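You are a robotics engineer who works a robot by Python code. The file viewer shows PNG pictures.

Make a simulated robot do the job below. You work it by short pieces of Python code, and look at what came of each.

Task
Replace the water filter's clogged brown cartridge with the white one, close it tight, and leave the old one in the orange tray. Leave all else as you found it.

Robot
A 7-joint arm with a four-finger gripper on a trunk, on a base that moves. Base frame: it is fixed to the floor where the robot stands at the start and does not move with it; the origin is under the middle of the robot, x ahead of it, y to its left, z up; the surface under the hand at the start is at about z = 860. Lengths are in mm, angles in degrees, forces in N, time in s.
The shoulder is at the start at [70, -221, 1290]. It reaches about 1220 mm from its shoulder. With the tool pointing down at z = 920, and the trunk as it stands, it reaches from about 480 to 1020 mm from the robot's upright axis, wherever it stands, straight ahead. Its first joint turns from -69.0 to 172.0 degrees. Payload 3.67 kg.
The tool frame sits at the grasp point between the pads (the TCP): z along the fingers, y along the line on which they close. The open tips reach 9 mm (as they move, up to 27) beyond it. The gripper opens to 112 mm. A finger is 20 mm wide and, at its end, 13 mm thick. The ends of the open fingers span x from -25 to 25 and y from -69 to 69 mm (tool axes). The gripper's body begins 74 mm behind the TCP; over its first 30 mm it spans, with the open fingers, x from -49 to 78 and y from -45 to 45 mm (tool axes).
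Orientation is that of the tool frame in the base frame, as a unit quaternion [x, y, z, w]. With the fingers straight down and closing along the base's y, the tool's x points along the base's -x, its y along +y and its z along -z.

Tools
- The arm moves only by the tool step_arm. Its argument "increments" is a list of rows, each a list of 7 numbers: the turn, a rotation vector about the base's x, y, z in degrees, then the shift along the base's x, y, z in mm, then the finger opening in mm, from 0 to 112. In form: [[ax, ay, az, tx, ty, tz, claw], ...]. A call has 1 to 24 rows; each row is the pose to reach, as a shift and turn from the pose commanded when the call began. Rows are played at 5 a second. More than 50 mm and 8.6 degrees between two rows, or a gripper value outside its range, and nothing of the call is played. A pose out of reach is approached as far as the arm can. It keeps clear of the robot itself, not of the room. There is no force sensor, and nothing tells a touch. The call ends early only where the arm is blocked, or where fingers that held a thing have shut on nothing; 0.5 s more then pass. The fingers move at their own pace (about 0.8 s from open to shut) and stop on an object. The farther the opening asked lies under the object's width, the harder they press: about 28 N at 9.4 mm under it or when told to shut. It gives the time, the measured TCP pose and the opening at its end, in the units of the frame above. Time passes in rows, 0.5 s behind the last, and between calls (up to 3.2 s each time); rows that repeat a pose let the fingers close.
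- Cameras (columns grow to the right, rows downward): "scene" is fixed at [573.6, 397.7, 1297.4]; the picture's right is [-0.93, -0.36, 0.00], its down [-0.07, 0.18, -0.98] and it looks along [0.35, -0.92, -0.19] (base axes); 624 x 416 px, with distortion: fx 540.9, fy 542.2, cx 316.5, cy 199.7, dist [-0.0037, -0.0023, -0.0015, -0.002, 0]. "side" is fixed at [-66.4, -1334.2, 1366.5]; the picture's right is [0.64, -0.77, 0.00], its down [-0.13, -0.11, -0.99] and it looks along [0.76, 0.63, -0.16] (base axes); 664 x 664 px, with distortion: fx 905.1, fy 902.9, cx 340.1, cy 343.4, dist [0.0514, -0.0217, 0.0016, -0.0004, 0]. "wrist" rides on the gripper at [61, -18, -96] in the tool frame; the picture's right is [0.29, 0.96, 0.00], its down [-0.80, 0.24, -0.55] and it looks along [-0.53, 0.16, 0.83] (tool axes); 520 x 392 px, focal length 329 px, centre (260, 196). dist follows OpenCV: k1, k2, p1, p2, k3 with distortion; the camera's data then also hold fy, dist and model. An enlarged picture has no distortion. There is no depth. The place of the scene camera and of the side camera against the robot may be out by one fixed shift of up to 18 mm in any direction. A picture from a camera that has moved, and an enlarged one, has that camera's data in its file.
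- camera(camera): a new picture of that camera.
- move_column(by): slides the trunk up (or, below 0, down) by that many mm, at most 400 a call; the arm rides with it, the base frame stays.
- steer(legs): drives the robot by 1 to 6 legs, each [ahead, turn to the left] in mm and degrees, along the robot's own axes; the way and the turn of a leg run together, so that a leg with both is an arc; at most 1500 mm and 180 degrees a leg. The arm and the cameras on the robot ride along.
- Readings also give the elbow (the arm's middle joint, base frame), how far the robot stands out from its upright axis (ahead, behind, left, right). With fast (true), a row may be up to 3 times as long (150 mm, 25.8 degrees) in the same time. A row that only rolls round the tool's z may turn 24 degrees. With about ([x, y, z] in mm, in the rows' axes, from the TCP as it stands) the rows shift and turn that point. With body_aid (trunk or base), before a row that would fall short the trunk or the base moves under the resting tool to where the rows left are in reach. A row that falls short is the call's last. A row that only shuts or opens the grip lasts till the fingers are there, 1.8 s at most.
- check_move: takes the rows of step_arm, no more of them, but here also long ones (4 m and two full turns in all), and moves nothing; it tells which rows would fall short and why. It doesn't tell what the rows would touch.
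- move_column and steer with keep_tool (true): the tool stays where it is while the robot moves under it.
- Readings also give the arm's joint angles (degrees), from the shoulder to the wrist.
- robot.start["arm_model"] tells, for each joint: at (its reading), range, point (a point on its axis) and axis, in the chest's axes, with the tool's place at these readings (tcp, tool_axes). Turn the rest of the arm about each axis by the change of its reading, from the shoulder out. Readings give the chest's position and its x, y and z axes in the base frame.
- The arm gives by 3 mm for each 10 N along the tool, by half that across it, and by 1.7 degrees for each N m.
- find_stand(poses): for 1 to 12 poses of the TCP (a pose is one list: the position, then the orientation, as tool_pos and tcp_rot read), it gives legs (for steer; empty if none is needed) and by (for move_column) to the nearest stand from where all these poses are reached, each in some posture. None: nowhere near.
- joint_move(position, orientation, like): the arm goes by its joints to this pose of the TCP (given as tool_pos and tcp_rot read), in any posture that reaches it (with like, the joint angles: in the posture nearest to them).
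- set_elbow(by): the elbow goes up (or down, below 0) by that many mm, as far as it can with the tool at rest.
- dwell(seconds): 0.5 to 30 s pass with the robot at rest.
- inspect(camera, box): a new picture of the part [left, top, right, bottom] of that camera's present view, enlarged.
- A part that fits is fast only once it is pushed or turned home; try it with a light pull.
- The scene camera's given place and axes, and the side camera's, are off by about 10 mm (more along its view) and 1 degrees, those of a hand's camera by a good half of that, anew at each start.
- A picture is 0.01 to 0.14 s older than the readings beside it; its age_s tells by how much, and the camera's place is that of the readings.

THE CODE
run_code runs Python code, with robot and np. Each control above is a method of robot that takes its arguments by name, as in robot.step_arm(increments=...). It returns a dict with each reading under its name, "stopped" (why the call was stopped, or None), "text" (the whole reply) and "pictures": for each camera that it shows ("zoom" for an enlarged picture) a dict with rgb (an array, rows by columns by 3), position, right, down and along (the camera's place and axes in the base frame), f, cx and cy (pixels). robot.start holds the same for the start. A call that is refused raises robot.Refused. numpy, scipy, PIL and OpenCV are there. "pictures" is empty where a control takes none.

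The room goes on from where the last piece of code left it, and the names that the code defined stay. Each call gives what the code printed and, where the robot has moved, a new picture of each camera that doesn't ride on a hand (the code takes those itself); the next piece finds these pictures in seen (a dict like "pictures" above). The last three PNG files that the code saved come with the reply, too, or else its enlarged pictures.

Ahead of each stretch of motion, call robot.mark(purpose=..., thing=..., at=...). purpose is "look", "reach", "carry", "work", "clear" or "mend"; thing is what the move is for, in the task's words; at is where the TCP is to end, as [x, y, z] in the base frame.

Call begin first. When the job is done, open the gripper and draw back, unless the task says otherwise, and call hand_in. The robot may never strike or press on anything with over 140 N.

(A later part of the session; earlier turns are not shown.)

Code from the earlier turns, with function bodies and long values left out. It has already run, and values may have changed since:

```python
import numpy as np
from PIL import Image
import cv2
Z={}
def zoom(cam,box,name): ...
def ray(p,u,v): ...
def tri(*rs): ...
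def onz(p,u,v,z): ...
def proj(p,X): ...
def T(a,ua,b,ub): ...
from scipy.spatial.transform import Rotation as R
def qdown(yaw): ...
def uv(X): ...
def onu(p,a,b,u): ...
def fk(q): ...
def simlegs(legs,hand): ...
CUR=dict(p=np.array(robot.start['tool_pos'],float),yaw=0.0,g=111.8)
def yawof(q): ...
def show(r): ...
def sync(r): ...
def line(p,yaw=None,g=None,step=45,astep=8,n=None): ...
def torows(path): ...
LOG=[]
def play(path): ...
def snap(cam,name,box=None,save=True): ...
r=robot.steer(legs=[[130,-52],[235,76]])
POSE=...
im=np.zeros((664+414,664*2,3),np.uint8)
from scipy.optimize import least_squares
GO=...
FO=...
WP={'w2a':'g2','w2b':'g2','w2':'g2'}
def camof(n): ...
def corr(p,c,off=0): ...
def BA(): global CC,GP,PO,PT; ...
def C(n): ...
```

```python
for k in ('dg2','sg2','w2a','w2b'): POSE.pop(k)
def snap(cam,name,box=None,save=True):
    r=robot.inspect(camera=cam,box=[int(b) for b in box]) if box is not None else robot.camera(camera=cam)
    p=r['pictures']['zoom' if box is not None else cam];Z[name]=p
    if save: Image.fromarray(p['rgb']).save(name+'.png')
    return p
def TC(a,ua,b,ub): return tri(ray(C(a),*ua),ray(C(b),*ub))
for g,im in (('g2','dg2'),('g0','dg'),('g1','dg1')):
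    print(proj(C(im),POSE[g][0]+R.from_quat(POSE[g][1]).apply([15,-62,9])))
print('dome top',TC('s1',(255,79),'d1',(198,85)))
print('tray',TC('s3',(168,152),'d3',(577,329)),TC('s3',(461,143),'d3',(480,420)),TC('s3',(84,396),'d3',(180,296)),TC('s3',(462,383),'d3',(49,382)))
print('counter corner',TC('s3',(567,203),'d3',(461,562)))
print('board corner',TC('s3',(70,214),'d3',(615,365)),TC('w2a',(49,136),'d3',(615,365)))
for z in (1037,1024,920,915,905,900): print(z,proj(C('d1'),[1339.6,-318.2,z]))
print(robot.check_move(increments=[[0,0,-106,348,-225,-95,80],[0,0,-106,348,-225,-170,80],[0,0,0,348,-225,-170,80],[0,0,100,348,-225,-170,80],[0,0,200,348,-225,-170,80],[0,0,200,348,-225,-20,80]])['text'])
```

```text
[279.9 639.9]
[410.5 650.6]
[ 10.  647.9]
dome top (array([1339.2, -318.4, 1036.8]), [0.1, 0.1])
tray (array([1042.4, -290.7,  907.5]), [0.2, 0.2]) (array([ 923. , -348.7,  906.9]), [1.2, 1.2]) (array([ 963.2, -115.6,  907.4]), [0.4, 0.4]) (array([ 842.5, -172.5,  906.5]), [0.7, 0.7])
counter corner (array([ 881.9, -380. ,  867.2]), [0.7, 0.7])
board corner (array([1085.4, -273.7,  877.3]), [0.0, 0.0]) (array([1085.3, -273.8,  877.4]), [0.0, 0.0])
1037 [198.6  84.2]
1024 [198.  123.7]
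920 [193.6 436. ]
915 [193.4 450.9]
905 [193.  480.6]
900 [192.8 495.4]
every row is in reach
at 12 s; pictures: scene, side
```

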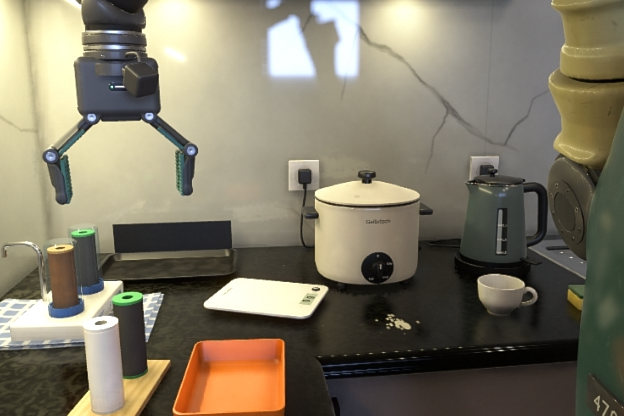

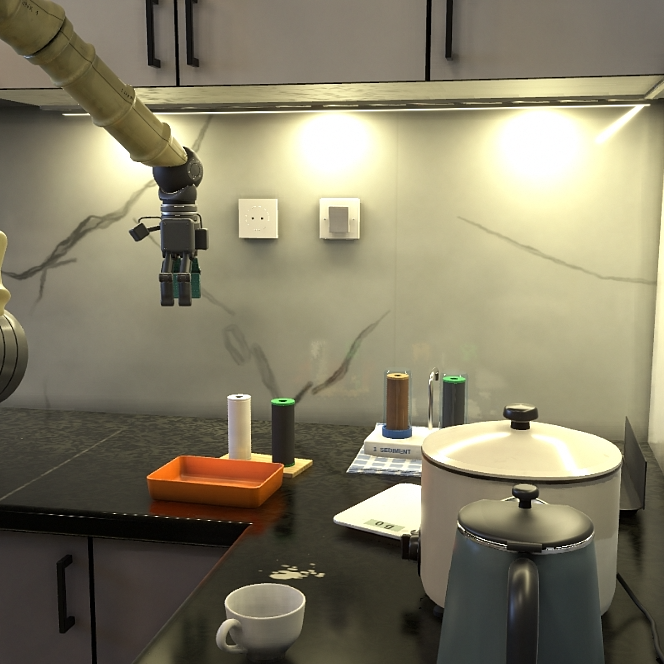

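```python
import inspect as _i
def BA(verbose=True):
    global CC,PT,GP,PO
    fn=sorted({f[1] for f in FO});pn=sorted(POSE)
    X0=[tri(*[ray(Z[f[0]],f[2],f[3]) for f in FO if f[1]==n])[0] for n in fn]
    x0=np.r_[np.zeros(18),[27,30,-72, 27,75,-35, 19,45,-125, 19,45,-85],np.zeros(3*len(pn)),np.ravel(X0)]
    def unpack(x): return x[:18].reshape(3,6),dict(zip('BKTU',x[18:30].reshape(4,3))),dict(zip(pn,x[30:30+3*len(pn)].reshape(-1,3))),dict(zip(fn,x[30+3*len(pn):].reshape(-1,3)))
    def res(x):
        C,G,O,P=unpack(x);e=[]
        for im,g,k,sx,sy,u,v in GO:
            X=POSE[g][0]+O[g]+R.from_quat(POSE[g][1]).apply(G[k]*[sx,sy,1])
            e+=list((proj(corr(Z[im],C[camof(im)]),X)-[u,v])/1.2)
        for im,n,u,v in FO:
            e+=list((proj(corr(Z[im],C[camof(im)],O[WP[im]] if im in WP else 0),P[n])-[u,v])/1.2)
        e+=list((C[:2]/[12,12,15,.8,.8,.8]).ravel())+list(C[2]/[4,4,5,.5,.5,.5])
        for g in pn: e+=list(O[g]/(2.0 if g in('g0','g1') else 1.0))
        e.append((G['K'][2]+42)/0.7)
        return np.array(e)
    s=least_squares(res,x0);CC,GP,PO,PT=unpack(s.x)
    cov=np.linalg.inv(s.jac.T@s.jac);sd=unpack(np.sqrt(np.diag(cov)))
    print('rms',np.sqrt(np.mean(s.fun**2)),'max',abs(s.fun).max());print(CC,GP,PO);
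    for n in fn: print(n,PT[n],sd[3][n])
BA()
robot.mark(purpose='reach',thing="the water filter's housing",at=[1340,-318,1005])
r=play(line([PT['brown'][0],PT['brown'][1],1075],-155,80,astep=7))
POSE['g3']=(np.array(r['tool_pos']),np.array(r['tcp_rot']))
snap('wrist','w3');snap('side','dg3',[310,270,490,450]);snap('scene','sg3',[0,120,200,330])
```

```text
rms 0.3711236178367844 max 1.250318897741105
[[-4.   7.1 18.8 -0.3  0.1  0.3]
 [ 9.1  4.6 -2.6  0.2  0.1 -0.2]
 [ 3.5 -4.4  0.6  0.4  0.2  0.4]] {'B': array([ 26. ,  28. , -79.9]), 'K': array([ 26.3,  69.3, -42.1]), 'T': array([  19.1,   41.4, -131.4]), 'U': array([ 19. ,  41.7, -89.3])} {'g0': array([ 0.2, -0.5, -0.4]), 'g1': array([0.4, 0.2, 0.4]), 'g2': array([-0.2,  0.2,  0.1])}
brown [1339.6 -318.3 1017.5] [2.2 1.6 1.6]
gin [1385.  -418.9 1017.4] [2.5 1.8 1.7]
green [1115.4 -222.6  991.3] [1.4 1.3 1.5]
spout [1478.5 -316.4  986.2] [2.9 1.8 1.8]
white [1087.1 -137.   991.1] [1.3 1.3 1.5]
{'stopped': None, 'time': 15.9, 'tool_pos': [1340.3, -319.4, 1075.1], 'tcp_rot': [0.976, 0.217, -0.002, -0.001], 'opening': 80.0, 'joint angles': [123.4, 2.9, -46.0, 67.3, 38.2, -70.2, 131.7], 'elbow': [906.5, -157.7, 1436.2], 'robot x, y, heading': [324.9, -107.4, 23.3], 'chest position': [324.4, -110.1, 1170.0]} yaw -154.9
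at 16 s; pictures: scene, side, w3.png, dg3.png, sg3.png
```

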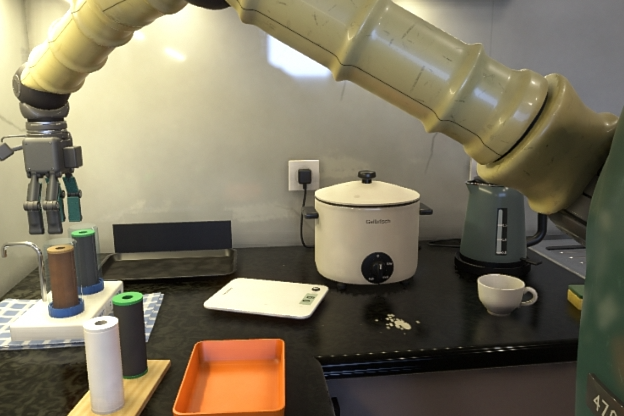

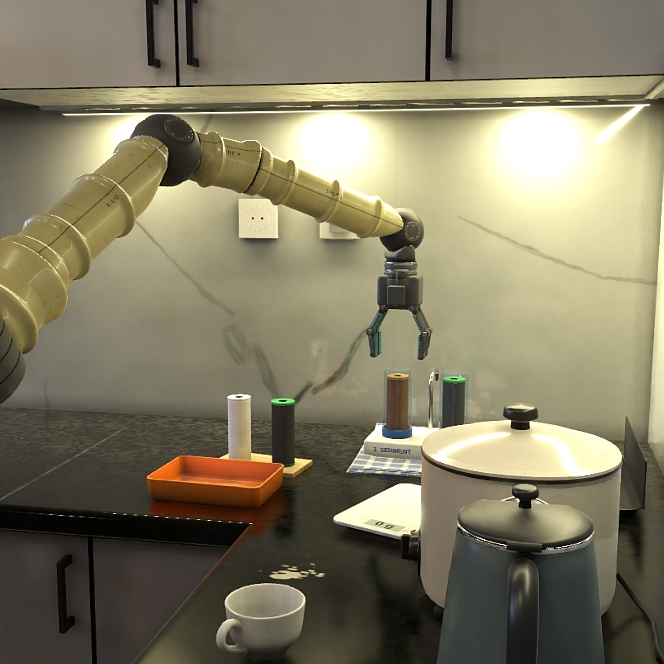

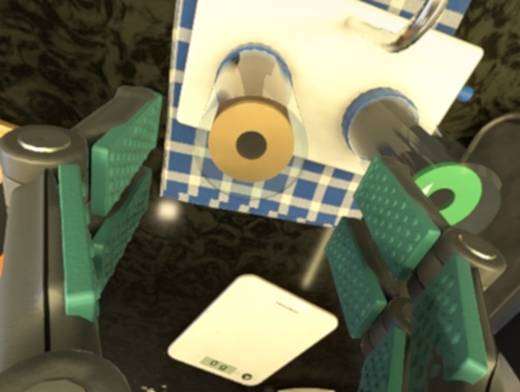

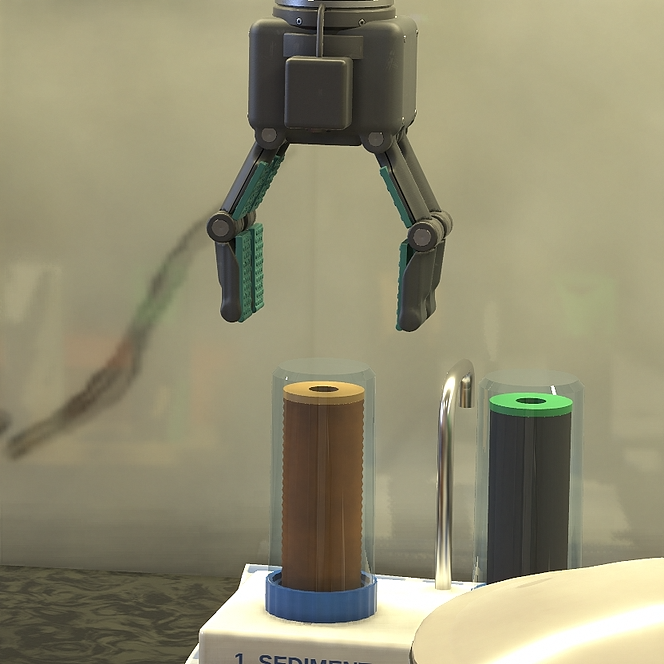

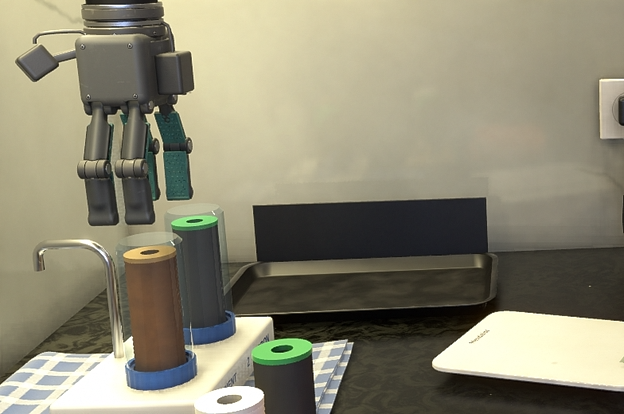

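```python
snap('wrist','w3a',[400,30,520,150]);snap('wrist','w3b',[130,30,370,210])
snap('side','dg3a',[350,255,450,365],False);snap('scene','sg3a',[0,125,104,195],False)
im=np.zeros((664,664*2,3),np.uint8)
im[:664,:664]=Z['dg3a']['rgb'];im[:Z['sg3a']['rgb'].shape[0],664:664+624]=Z['sg3a']['rgb']
Image.fromarray(im).save('m.png')
```

```text
at 16 s; pictures: w3a.png, w3b.png, m.png
```

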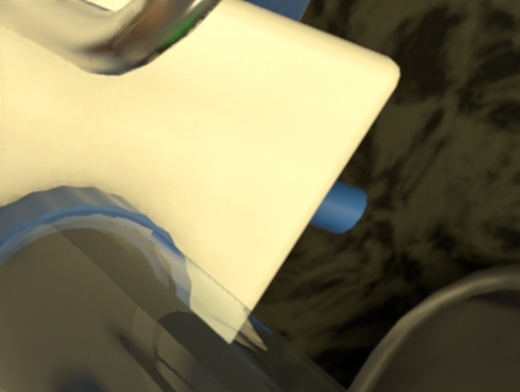

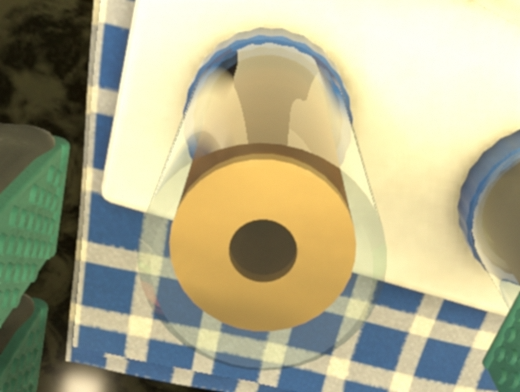

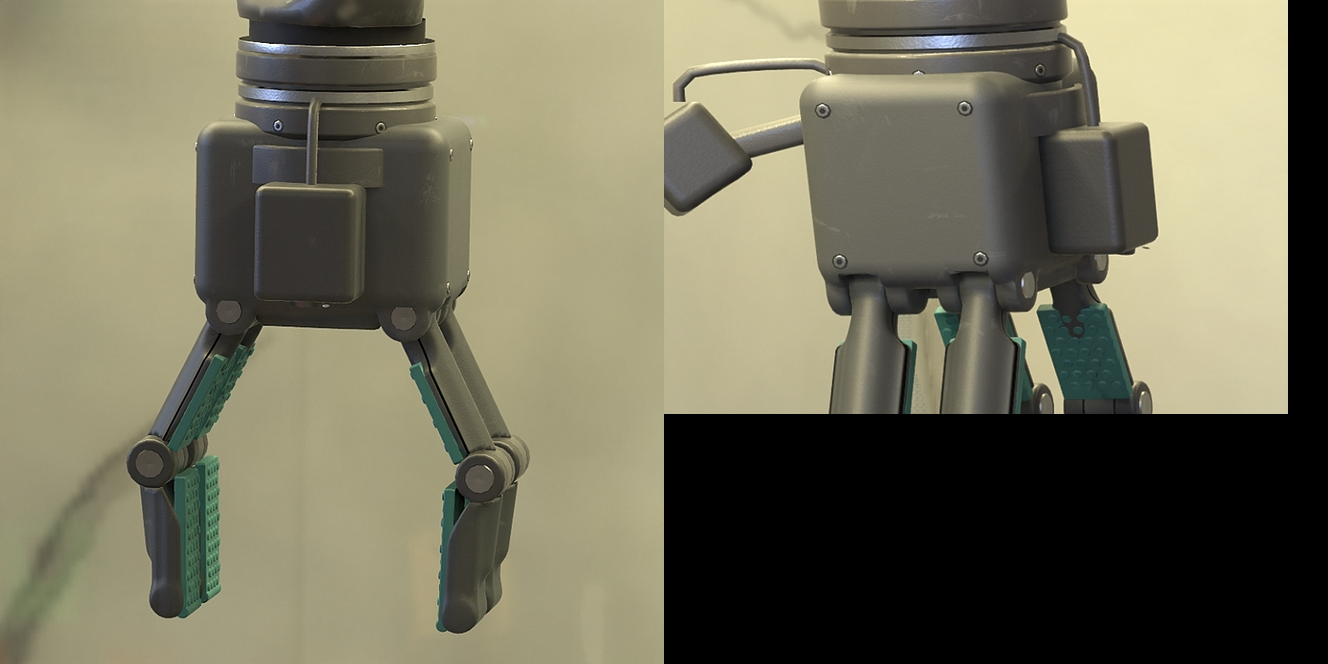

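```python
GO+=[('dg3a','g3','B',-1,-1,228,313),('dg3a','g3','B',-1,1,404,319),('sg3a','g3','T',1,-1,158,110),('sg3a','g3','T',-1,-1,301,108),('sg3a','g3','U',1,-1,175,261),('sg3a','g3','U',-1,-1,317,258)]
FO+=[('w3b','brown',263,250.5),('w3','gin',441,198)]
WP.update(w3b='g3',w3='g3')
BA()
print('dome top',TC('s1',(255,79),'d1',(198,85)))
print('pipe',TC('s1',(198,304),'d1',(394,450)))
def circ(p,c,rad,im,col=(255,0,0)):
    pts=np.array([proj(p,np.array(c)+[rad*np.cos(a),rad*np.sin(a),0]) for a in np.linspace(0,2*np.pi,60)])
    cv2.polylines(im,[np.int32(pts*16)],True,col,1,cv2.LINE_AA,4)
def overlay(n,cs,out=None):
    im=Z[n]['rgb'].copy()
    for c,rad in cs: circ(C(n),c,rad,im)
    Image.fromarray(im).save((out or n+'_o')+'.png')
bx,by=PT['brown'][:2]
cs=[((bx,by,PT['brown'][2]),21.5),((bx,by,1025),27.5),((bx,by,913),30),((bx,by,896),30)]
for n in ('d1','s1','w3b'): overlay(n,cs)
```

```text
rms 0.37526586021314784 max 1.324089416346621
[[-4.9  6.9 19.9 -0.3  0.2  0.3]
 [ 8.8  4.5 -1.   0.2  0.1 -0.2]
 [ 2.5 -4.1  0.   0.5  0.3  0.5]] {'B': array([ 25.8,  28.1, -79.8]), 'K': array([ 26. ,  69.2, -42.1]), 'T': array([  19. ,   41.7, -131.3]), 'U': array([ 19. ,  41.8, -89.3])} {'g0': array([ 0. , -0.1, -0.4]), 'g1': array([0.7, 0.2, 0.5]), 'g2': array([-0.5,  0. ,  0.3]), 'g3': array([ 0.2,  0.1, -0.2])}
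brown [1338.3 -318.6 1018.2] [1.1 0.9 1.2]
gin [1383.7 -419.1 1018. ] [1.2 1.  1.2]
green [1114.8 -222.9  991.9] [0.8 0.9 1.1]
spout [1476.9 -316.8  987. ] [1.4 1.1 1.3]
white [1086.6 -137.4  991.7] [0.8 0.9 1.1]
dome top (array([1338. , -318.7, 1030.8]), [0.1, 0.1])
pipe (array([1417.9, -343.7,  898.2]), [0.3, 0.3])
at 16 s; pictures: d1_o.png, s1_o.png, w3b_o.png
```

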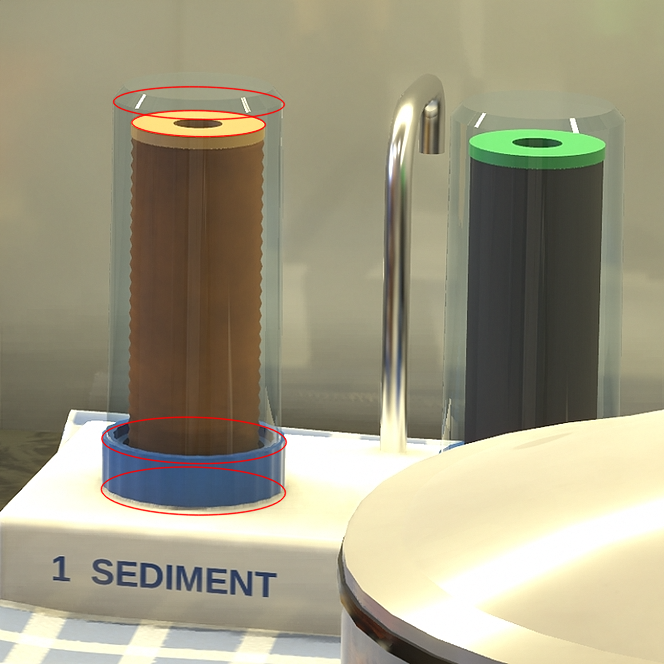

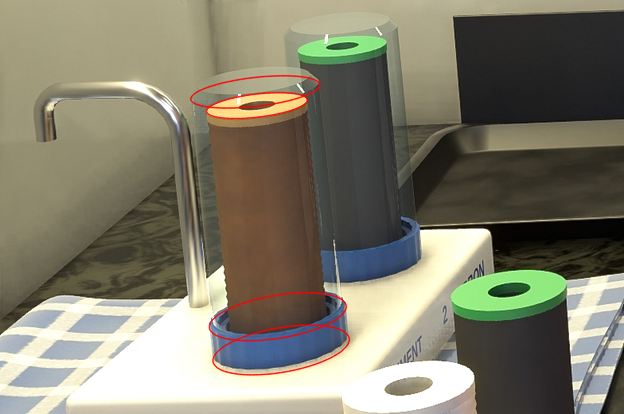

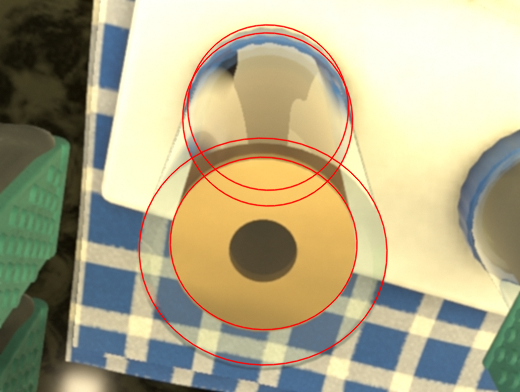

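```python
sync(r);CUR['yaw']=-155
AX=np.array([1338.2,-318.6])
robot.mark(purpose='reach',thing="the water filter's housing",at=[*map(float,AX),1000])
path=[(np.r_[AX,z],y,80) for z,y in [(1057,-162),(1035,-169),(1015,-175),(1003,-178),(1000,-178)]]+[(np.r_[AX,1000],-178,0)]
r=play(path)
snap('wrist','w4',save=False);snap('side','d4',[370,355,470,465],False)
robot.mark(purpose='work',thing="the water filter's housing",at=[*map(float,AX),1000])
r=play([(np.r_[AX,1000],y,0) for y in (-173,-165,-157,-150)])
snap('wrist','w5',save=False);snap('side','d5',[370,355,470,465],False)
def mont(names,out='m'):
    ims=[Z[n]['rgb'] if isinstance(n,str) else n for n in names];h=max(i.shape[0] for i in ims)
    Image.fromarray(np.hstack([np.pad(i,((0,h-i.shape[0]),(0,0),(0,0))) for i in ims])).save(out+'.png')
mont(['w4','w5'],'m1');mont(['d4','d5'],'m2')
```

```text
{'stopped': None, 'time': 18.1, 'tool_pos': [1336.7, -319.5, 1001.6], 'tcp_rot': [1.0, 0.017, -0.003, -0.003], 'opening': 54.2, 'joint angles': [117.9, 1.5, -48.1, 69.7, 45.3, -66.9, 150.8], 'elbow': [926.8, -134.3, 1390.3], 'robot x, y, heading': [325.0, -107.4, 23.3], 'chest position': [325.3, -109.9, 1170.2]} yaw -178.1
{'stopped': None, 'time': 19.3, 'tool_pos': [1336.7, -319.9, 1001.8], 'tcp_rot': [0.966, 0.258, 0.001, 0.0], 'opening': 54.2, 'joint angles': [120.4, 3.7, -43.2, 70.0, 39.2, -64.0, 125.7], 'elbow': [923.6, -156.6, 1410.9], 'robot x, y, heading': [325.0, -107.4, 23.3], 'chest position': [325.3, -110.3, 1170.2]} yaw -150.1
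at 19 s; pictures: scene, side, m1.png, m2.png
```

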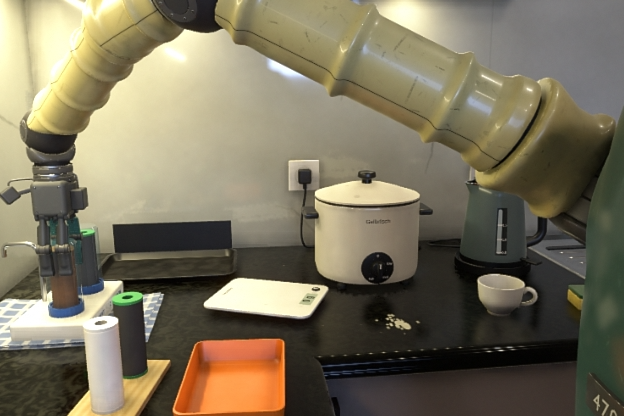

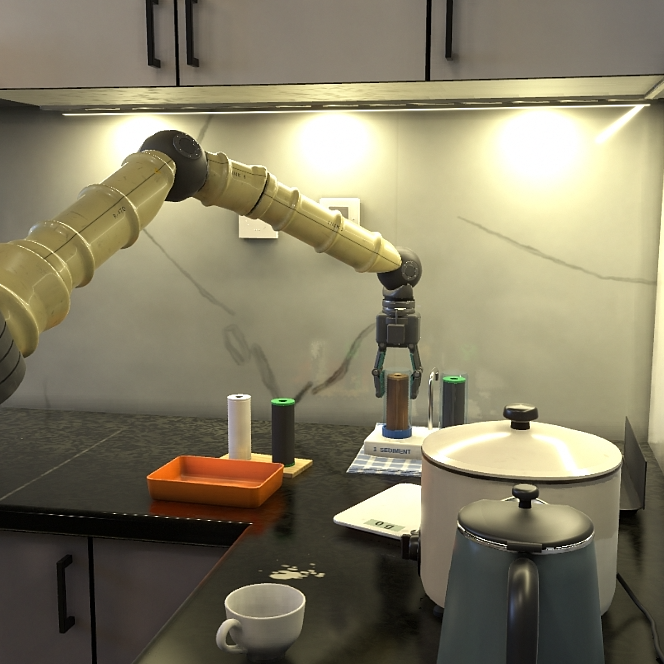

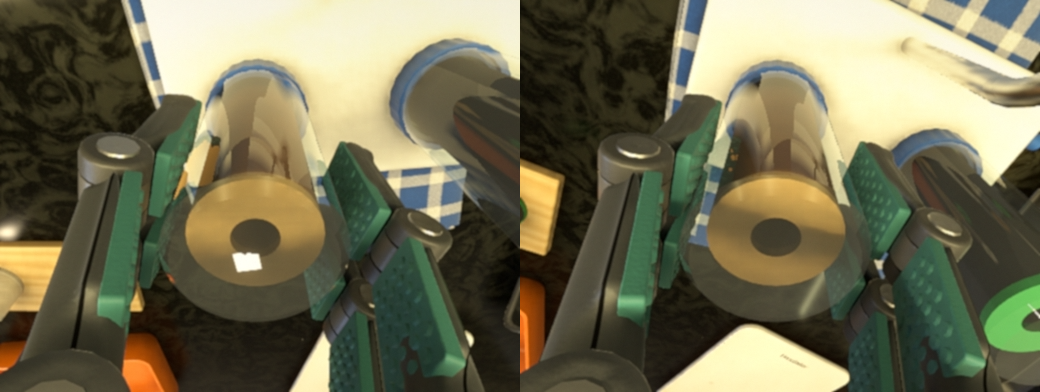

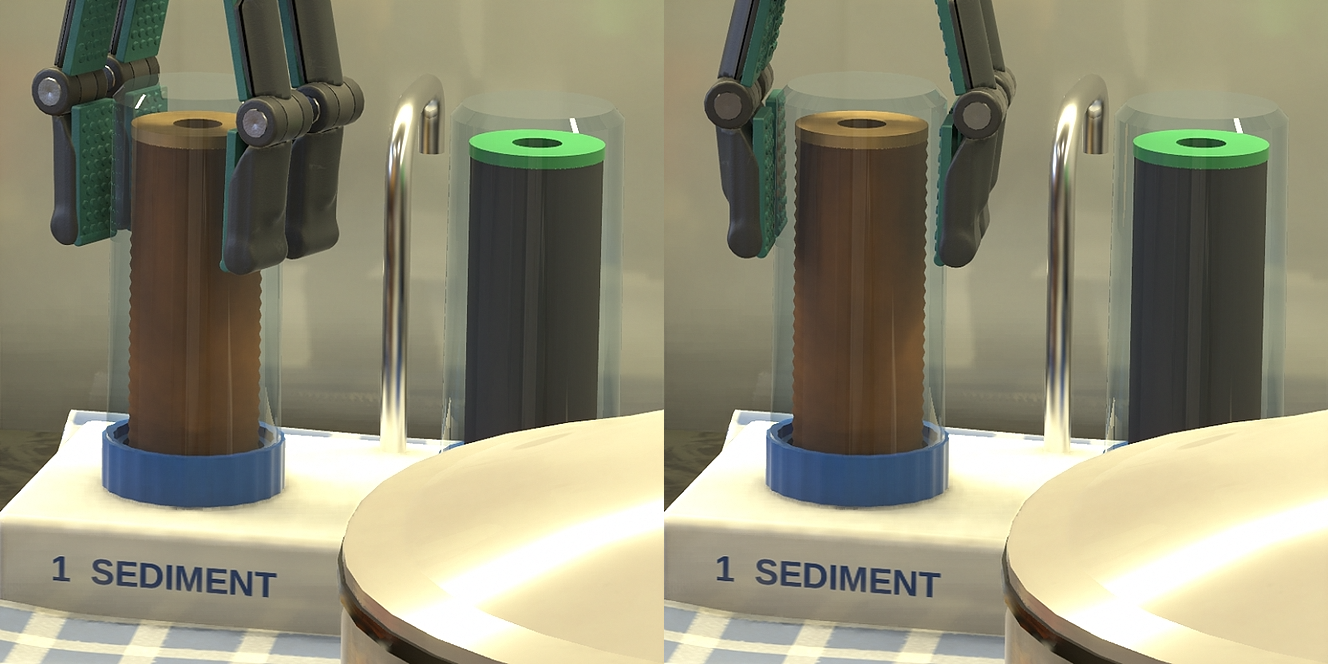

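```python
robot.mark(purpose='work',thing="the water filter's housing",at=[1337.7,-319,1004])
r=play(line([1337.7,-319.0,1004],-58,0,astep=16))
snap('wrist','w6',save=False);snap('side','d6',[370,355,470,465],False);snap('scene','s6',[15,220,135,330],False)
mont(['w4','w6'],'m1');mont(['d4','d6'],'m2');mont(['s1','s6'],'m3')
```

```text
{'stopped': None, 'time': 21.0, 'tool_pos': [1338.9, -319.2, 1003.5], 'tcp_rot': [0.485, 0.875, 0.0, 0.001], 'opening': 54.2, 'joint angles': [127.2, 13.1, -26.7, 69.9, 16.0, -58.2, 46.3], 'elbow': [915.2, -241.9, 1447.1], 'robot x, y, heading': [325.0, -107.4, 23.3], 'chest position': [326.5, -110.9, 1168.6]} yaw -58.0
at 21 s; pictures: scene, side, m1.png, m2.png, m3.png
```

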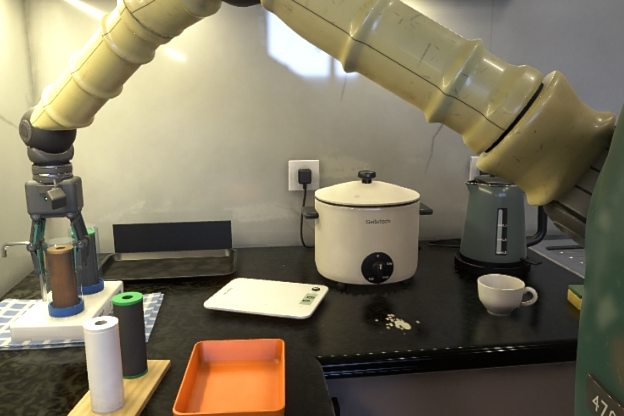

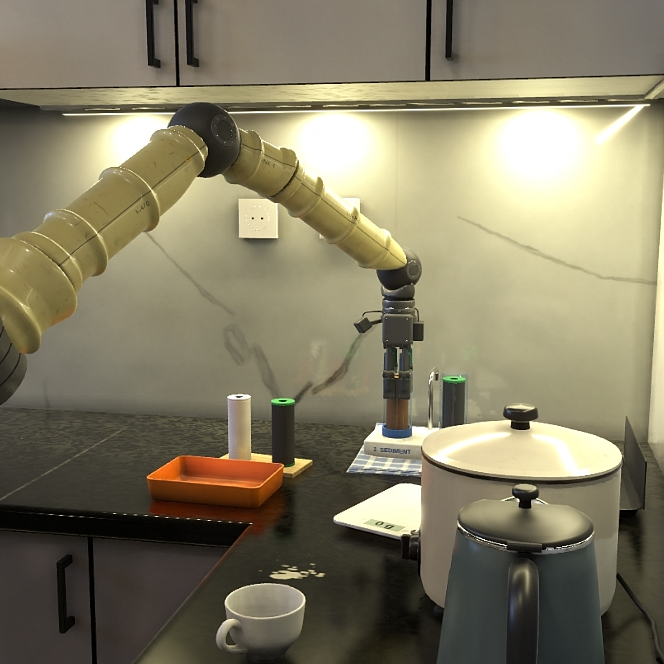

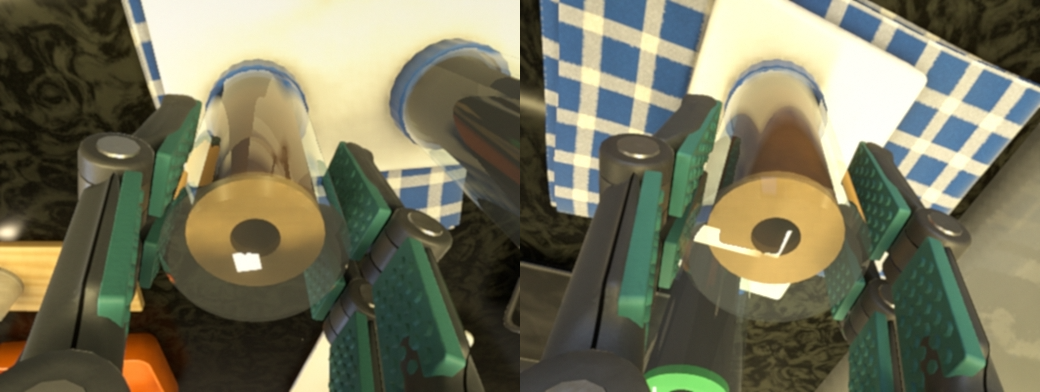

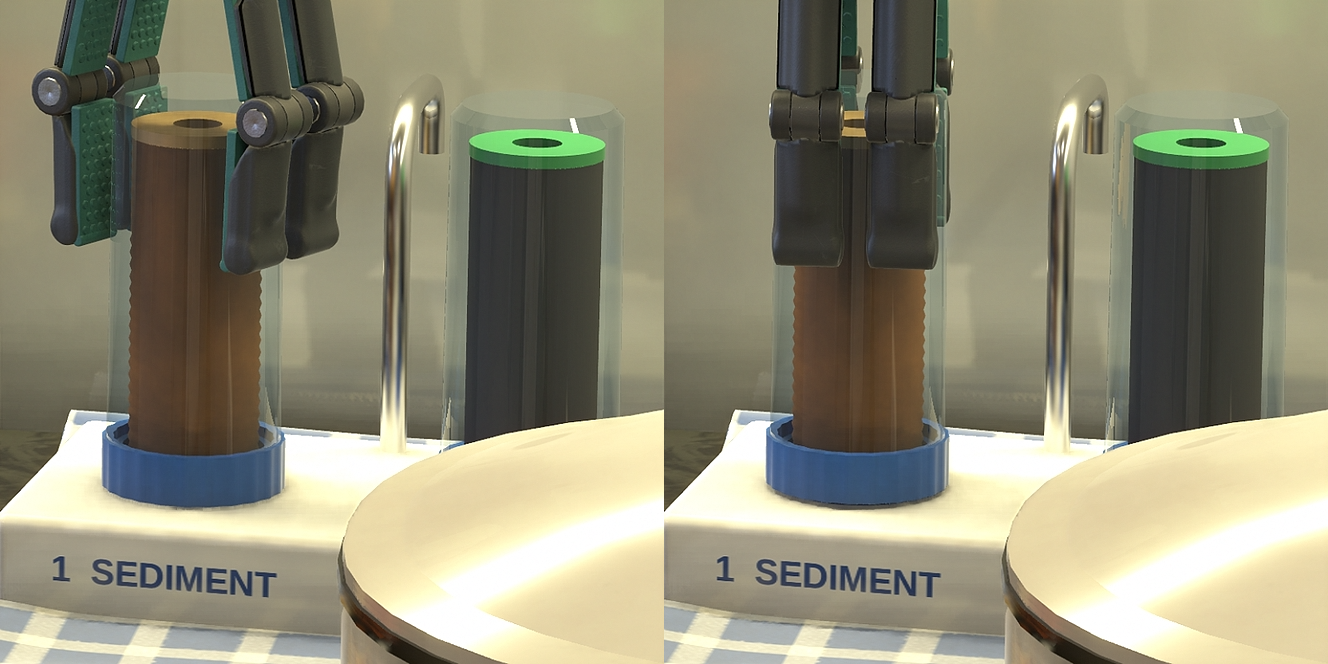

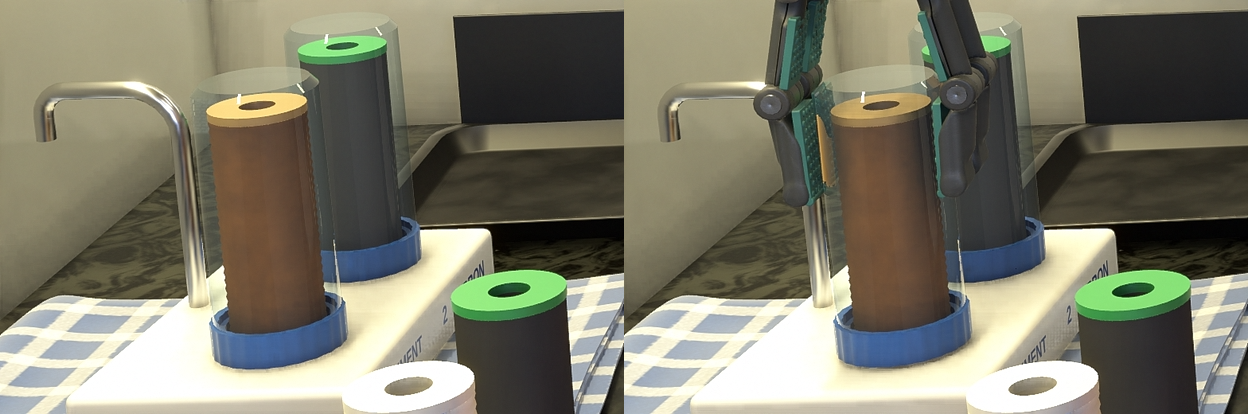

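```python
robot.mark(purpose='work',thing="the water filter's housing",at=[1337.7,-319,1006.5])
r=play(line([1337.7,-319.0,1006.5],52,0,astep=19))
snap('wrist','w7',save=False);snap('side','d7',[370,355,470,465],False);snap('scene','s7',[15,220,135,330],False)
def crop(n,b,k=3): 
    a=Z[n]['rgb'][b[1]:b[3],b[0]:b[2]];return cv2.resize(a,None,fx=k,fy=k,interpolation=cv2.INTER_CUBIC)
RB=[90,400,300,530]
def stack(ns,out,b=RB,k=4): Image.fromarray(np.vstack([crop(n,b,k) for n in ns])).save(out+'.png')
mont([crop(n,[90,400,200,530],4) for n in ('d4','d6','d7')],'m1');mont(['d7','s7'],'m2')
```

```text
{'stopped': None, 'time': 22.6, 'tool_pos': [1338.3, -318.1, 1004.1], 'tcp_rot': [-0.436, 0.9, -0.003, 0.003], 'opening': 54.2, 'joint angles': [131.8, 27.3, -5.4, 70.3, -16.4, -57.8, -44.0], 'elbow': [908.9, -360.6, 1452.2], 'robot x, y, heading': [325.0, -107.4, 23.3], 'chest position': [327.4, -111.2, 1169.8]} yaw 51.7
at 23 s; pictures: scene, side, m1.png, m2.png
```

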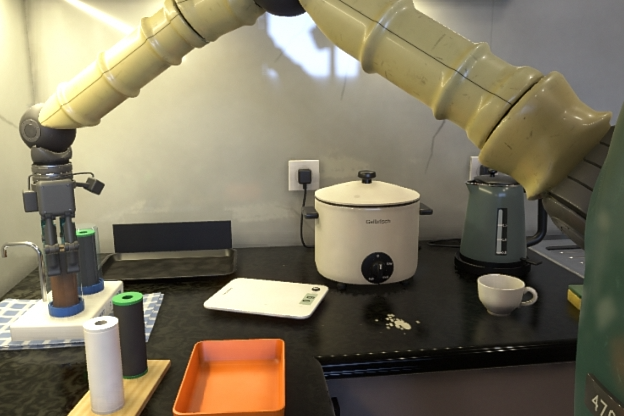

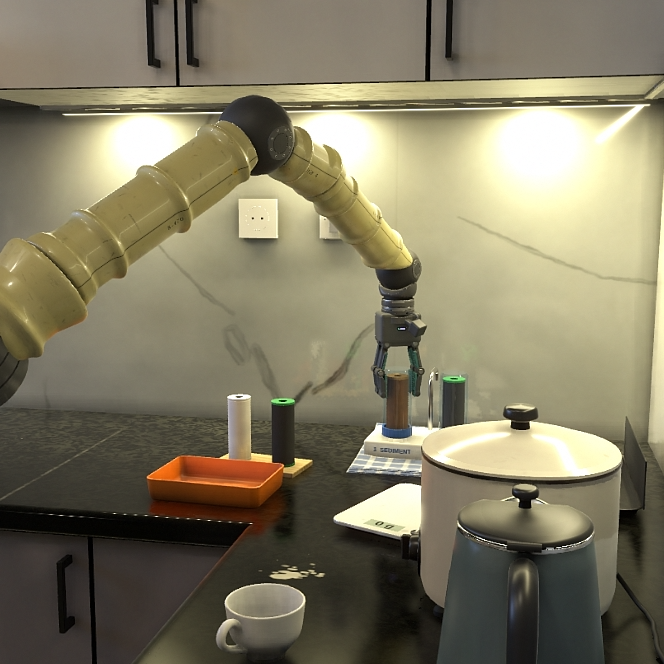

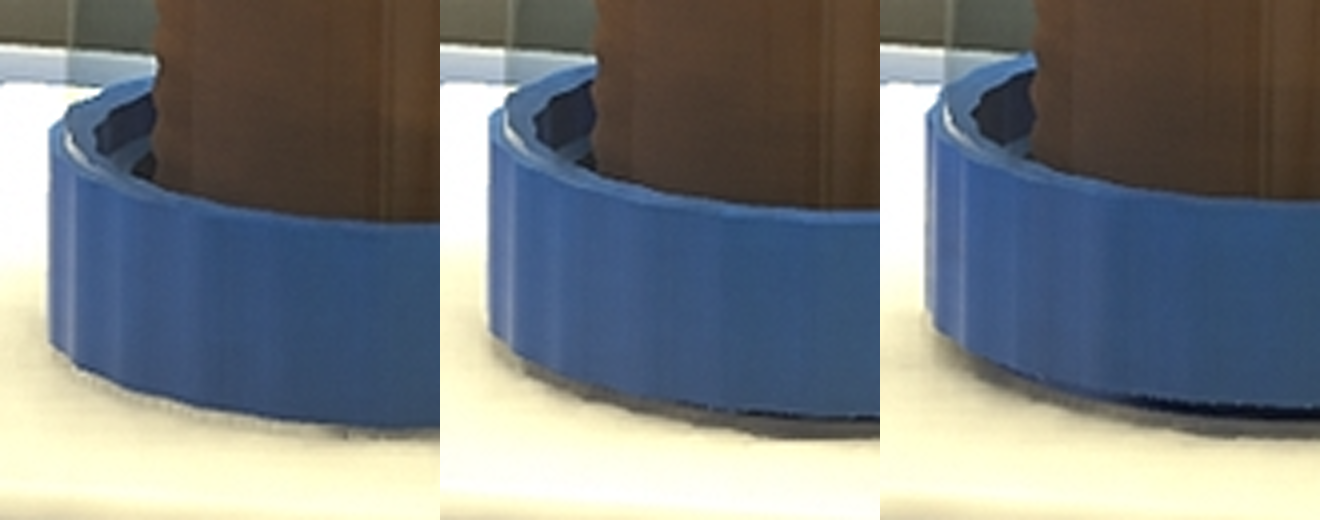

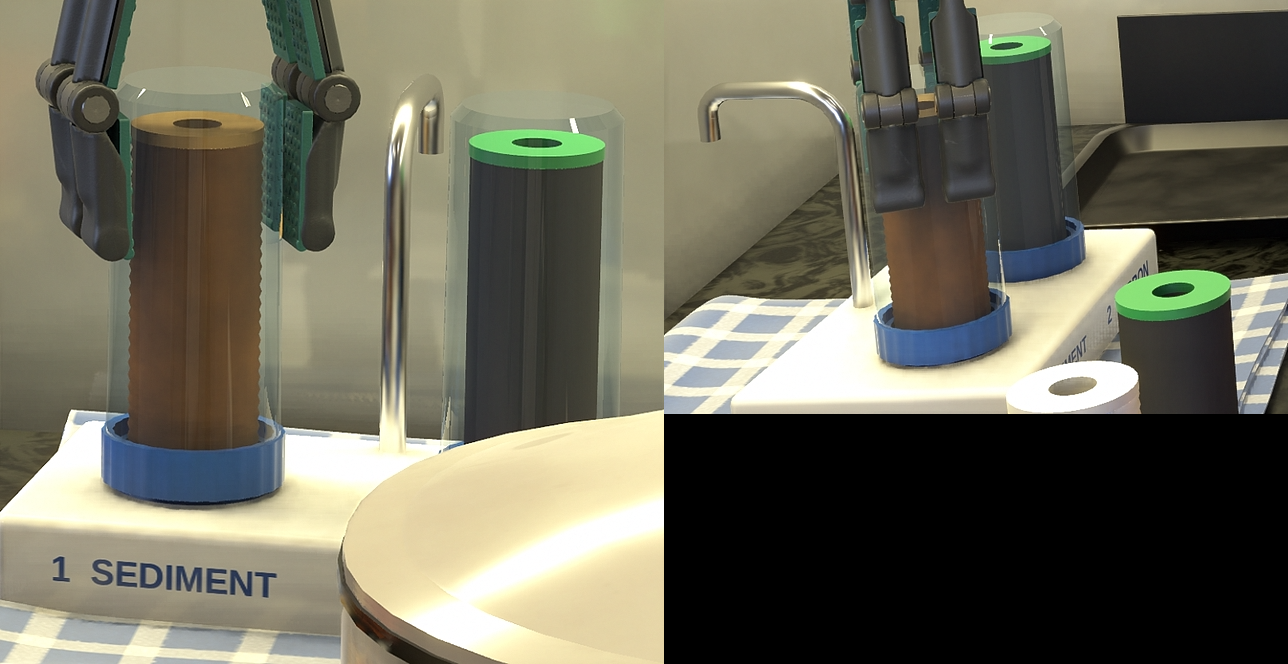

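```python
path=line([1337.7,-319.0,1007.5],192,0,astep=20)
c=robot.check_move(increments=torows(path));print(c['text'])
if 'every row' in c['text']:
    robot.mark(purpose='work',thing="the water filter's housing",at=[1337.7,-319,1007.5])
    r=play(path)
    snap('wrist','w8',save=False);snap('side','d8',[370,355,470,465],False);snap('scene','s8',[15,220,135,330],False)
    mont([crop(n,[90,400,200,530],4) for n in ('d4','d7','d8')],'m1');mont(['d8','s8'],'m2')
```

```text
every row is in reach
{'stopped': None, 'time': 24.3, 'tool_pos': [1337.2, -320.4, 1005.3], 'tcp_rot': [0.995, 0.103, 0.002, 0.0], 'opening': 54.2, 'joint angles': [129.4, 43.1, 20.1, 70.2, -46.8, -67.1, -168.4], 'elbow': [910.4, -477.1, 1390.6], 'robot x, y, heading': [325.0, -107.4, 23.3], 'chest position': [325.8, -110.6, 1169.8]} yaw -168.2
at 24 s; pictures: scene, side, m1.png, m2.png
```

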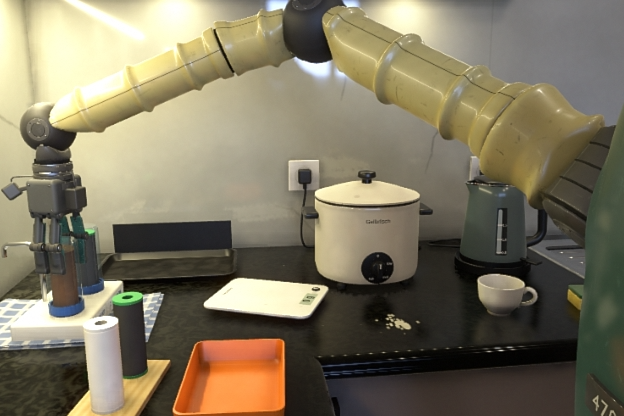

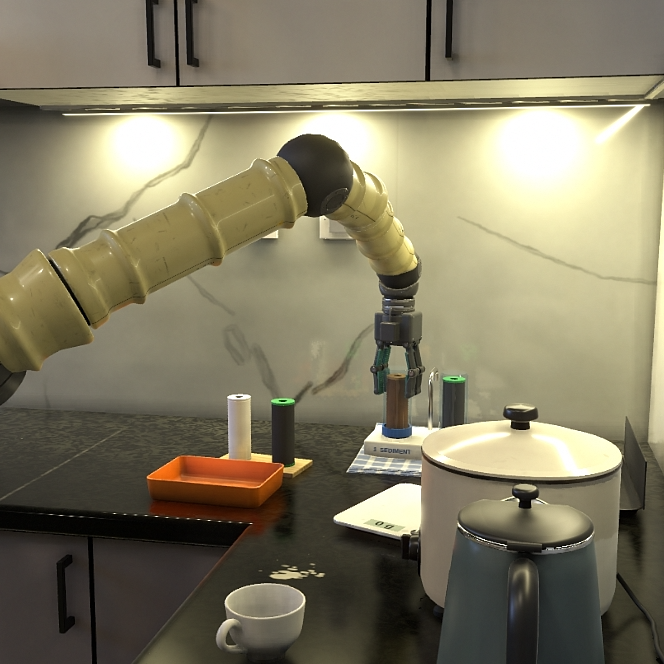

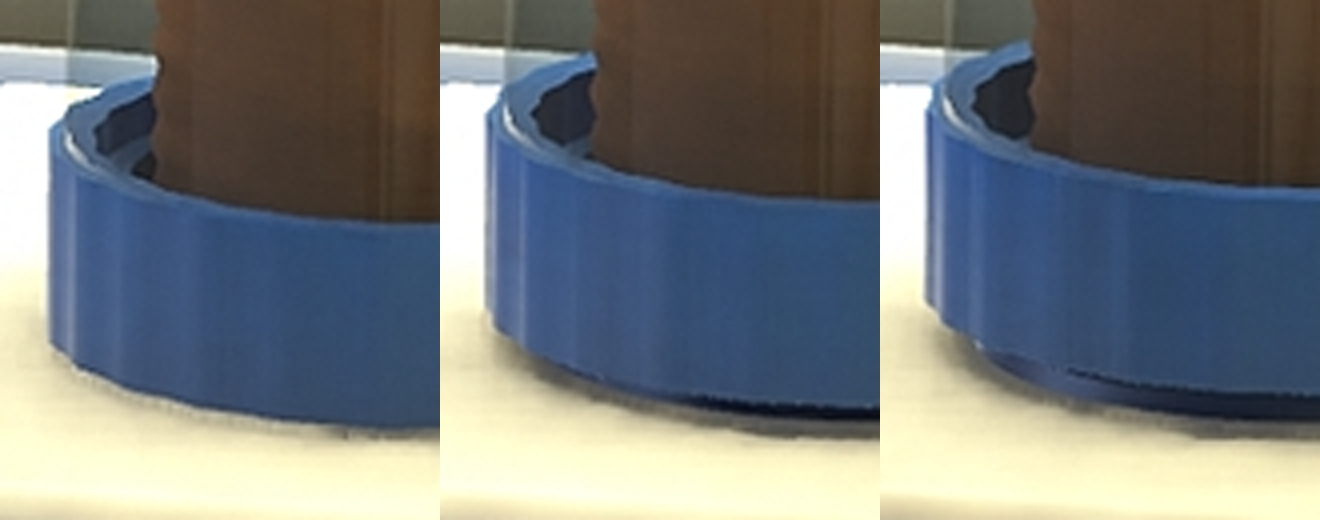

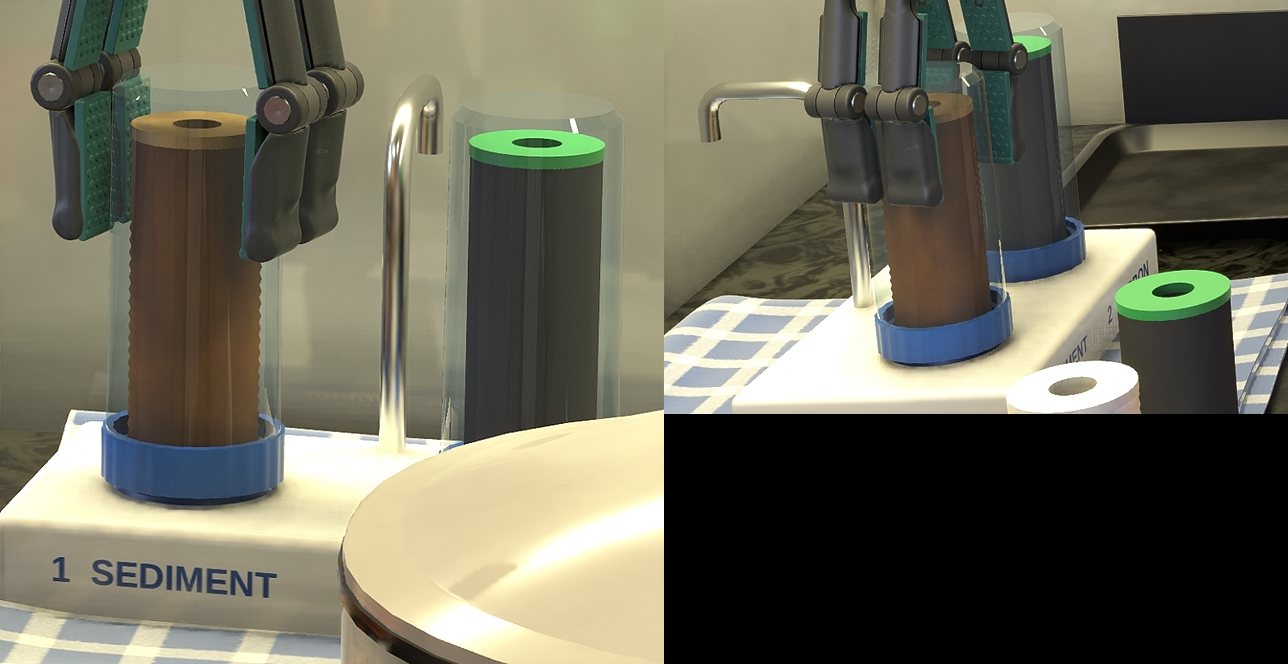

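```python
robot.mark(purpose='work',thing="the water filter's housing",at=[1337.7,-319,1008])
A=np.array([1337.7,-319.0])
path=[(np.r_[A,1004],192,74)]+[(np.r_[A,1004],192-360*i/16,74) for i in range(1,17)]+[(np.r_[A,1004],-168,0)]
r=play(path)
snap('wrist','w9',save=False);snap('side','d9',[370,355,470,465],False)
r=play(line([*A,1009.5],-68,0,astep=20))
snap('wrist','w10',save=False);snap('side','d10',[370,355,470,465],False);snap('scene','s10',[15,220,135,330],False)
mont([crop(n,[90,400,200,530],4) for n in ('d8','d9','d10')],'m1');mont(['d10','s10'],'m2')
```

```text
{'stopped': None, 'time': 29.0, 'tool_pos': [1336.6, -320.0, 1004.6], 'tcp_rot': [0.995, 0.104, -0.001, -0.003], 'opening': 54.2, 'joint angles': [119.2, 2.2, -46.2, 70.1, 43.0, -65.6, 141.7], 'elbow': [922.4, -143.5, 1400.0], 'robot x, y, heading': [325.0, -107.4, 23.3], 'chest position': [325.6, -110.7, 1169.8]} yaw -168.1
{'stopped': None, 'time': 30.5, 'tool_pos': [1337.9, -319.6, 1003.8], 'tcp_rot': [0.56, 0.829, -0.002, 0.0], 'opening': 54.2, 'joint angles': [126.7, 11.9, -28.5, 69.9, 18.4, -58.9, 55.0], 'elbow': [918.5, -233.8, 1445.5], 'robot x, y, heading': [325.0, -107.4, 23.3], 'chest position': [326.1, -110.2, 1171.0]} yaw -68.1
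at 30 s; pictures: scene, side, m1.png, m2.png
```

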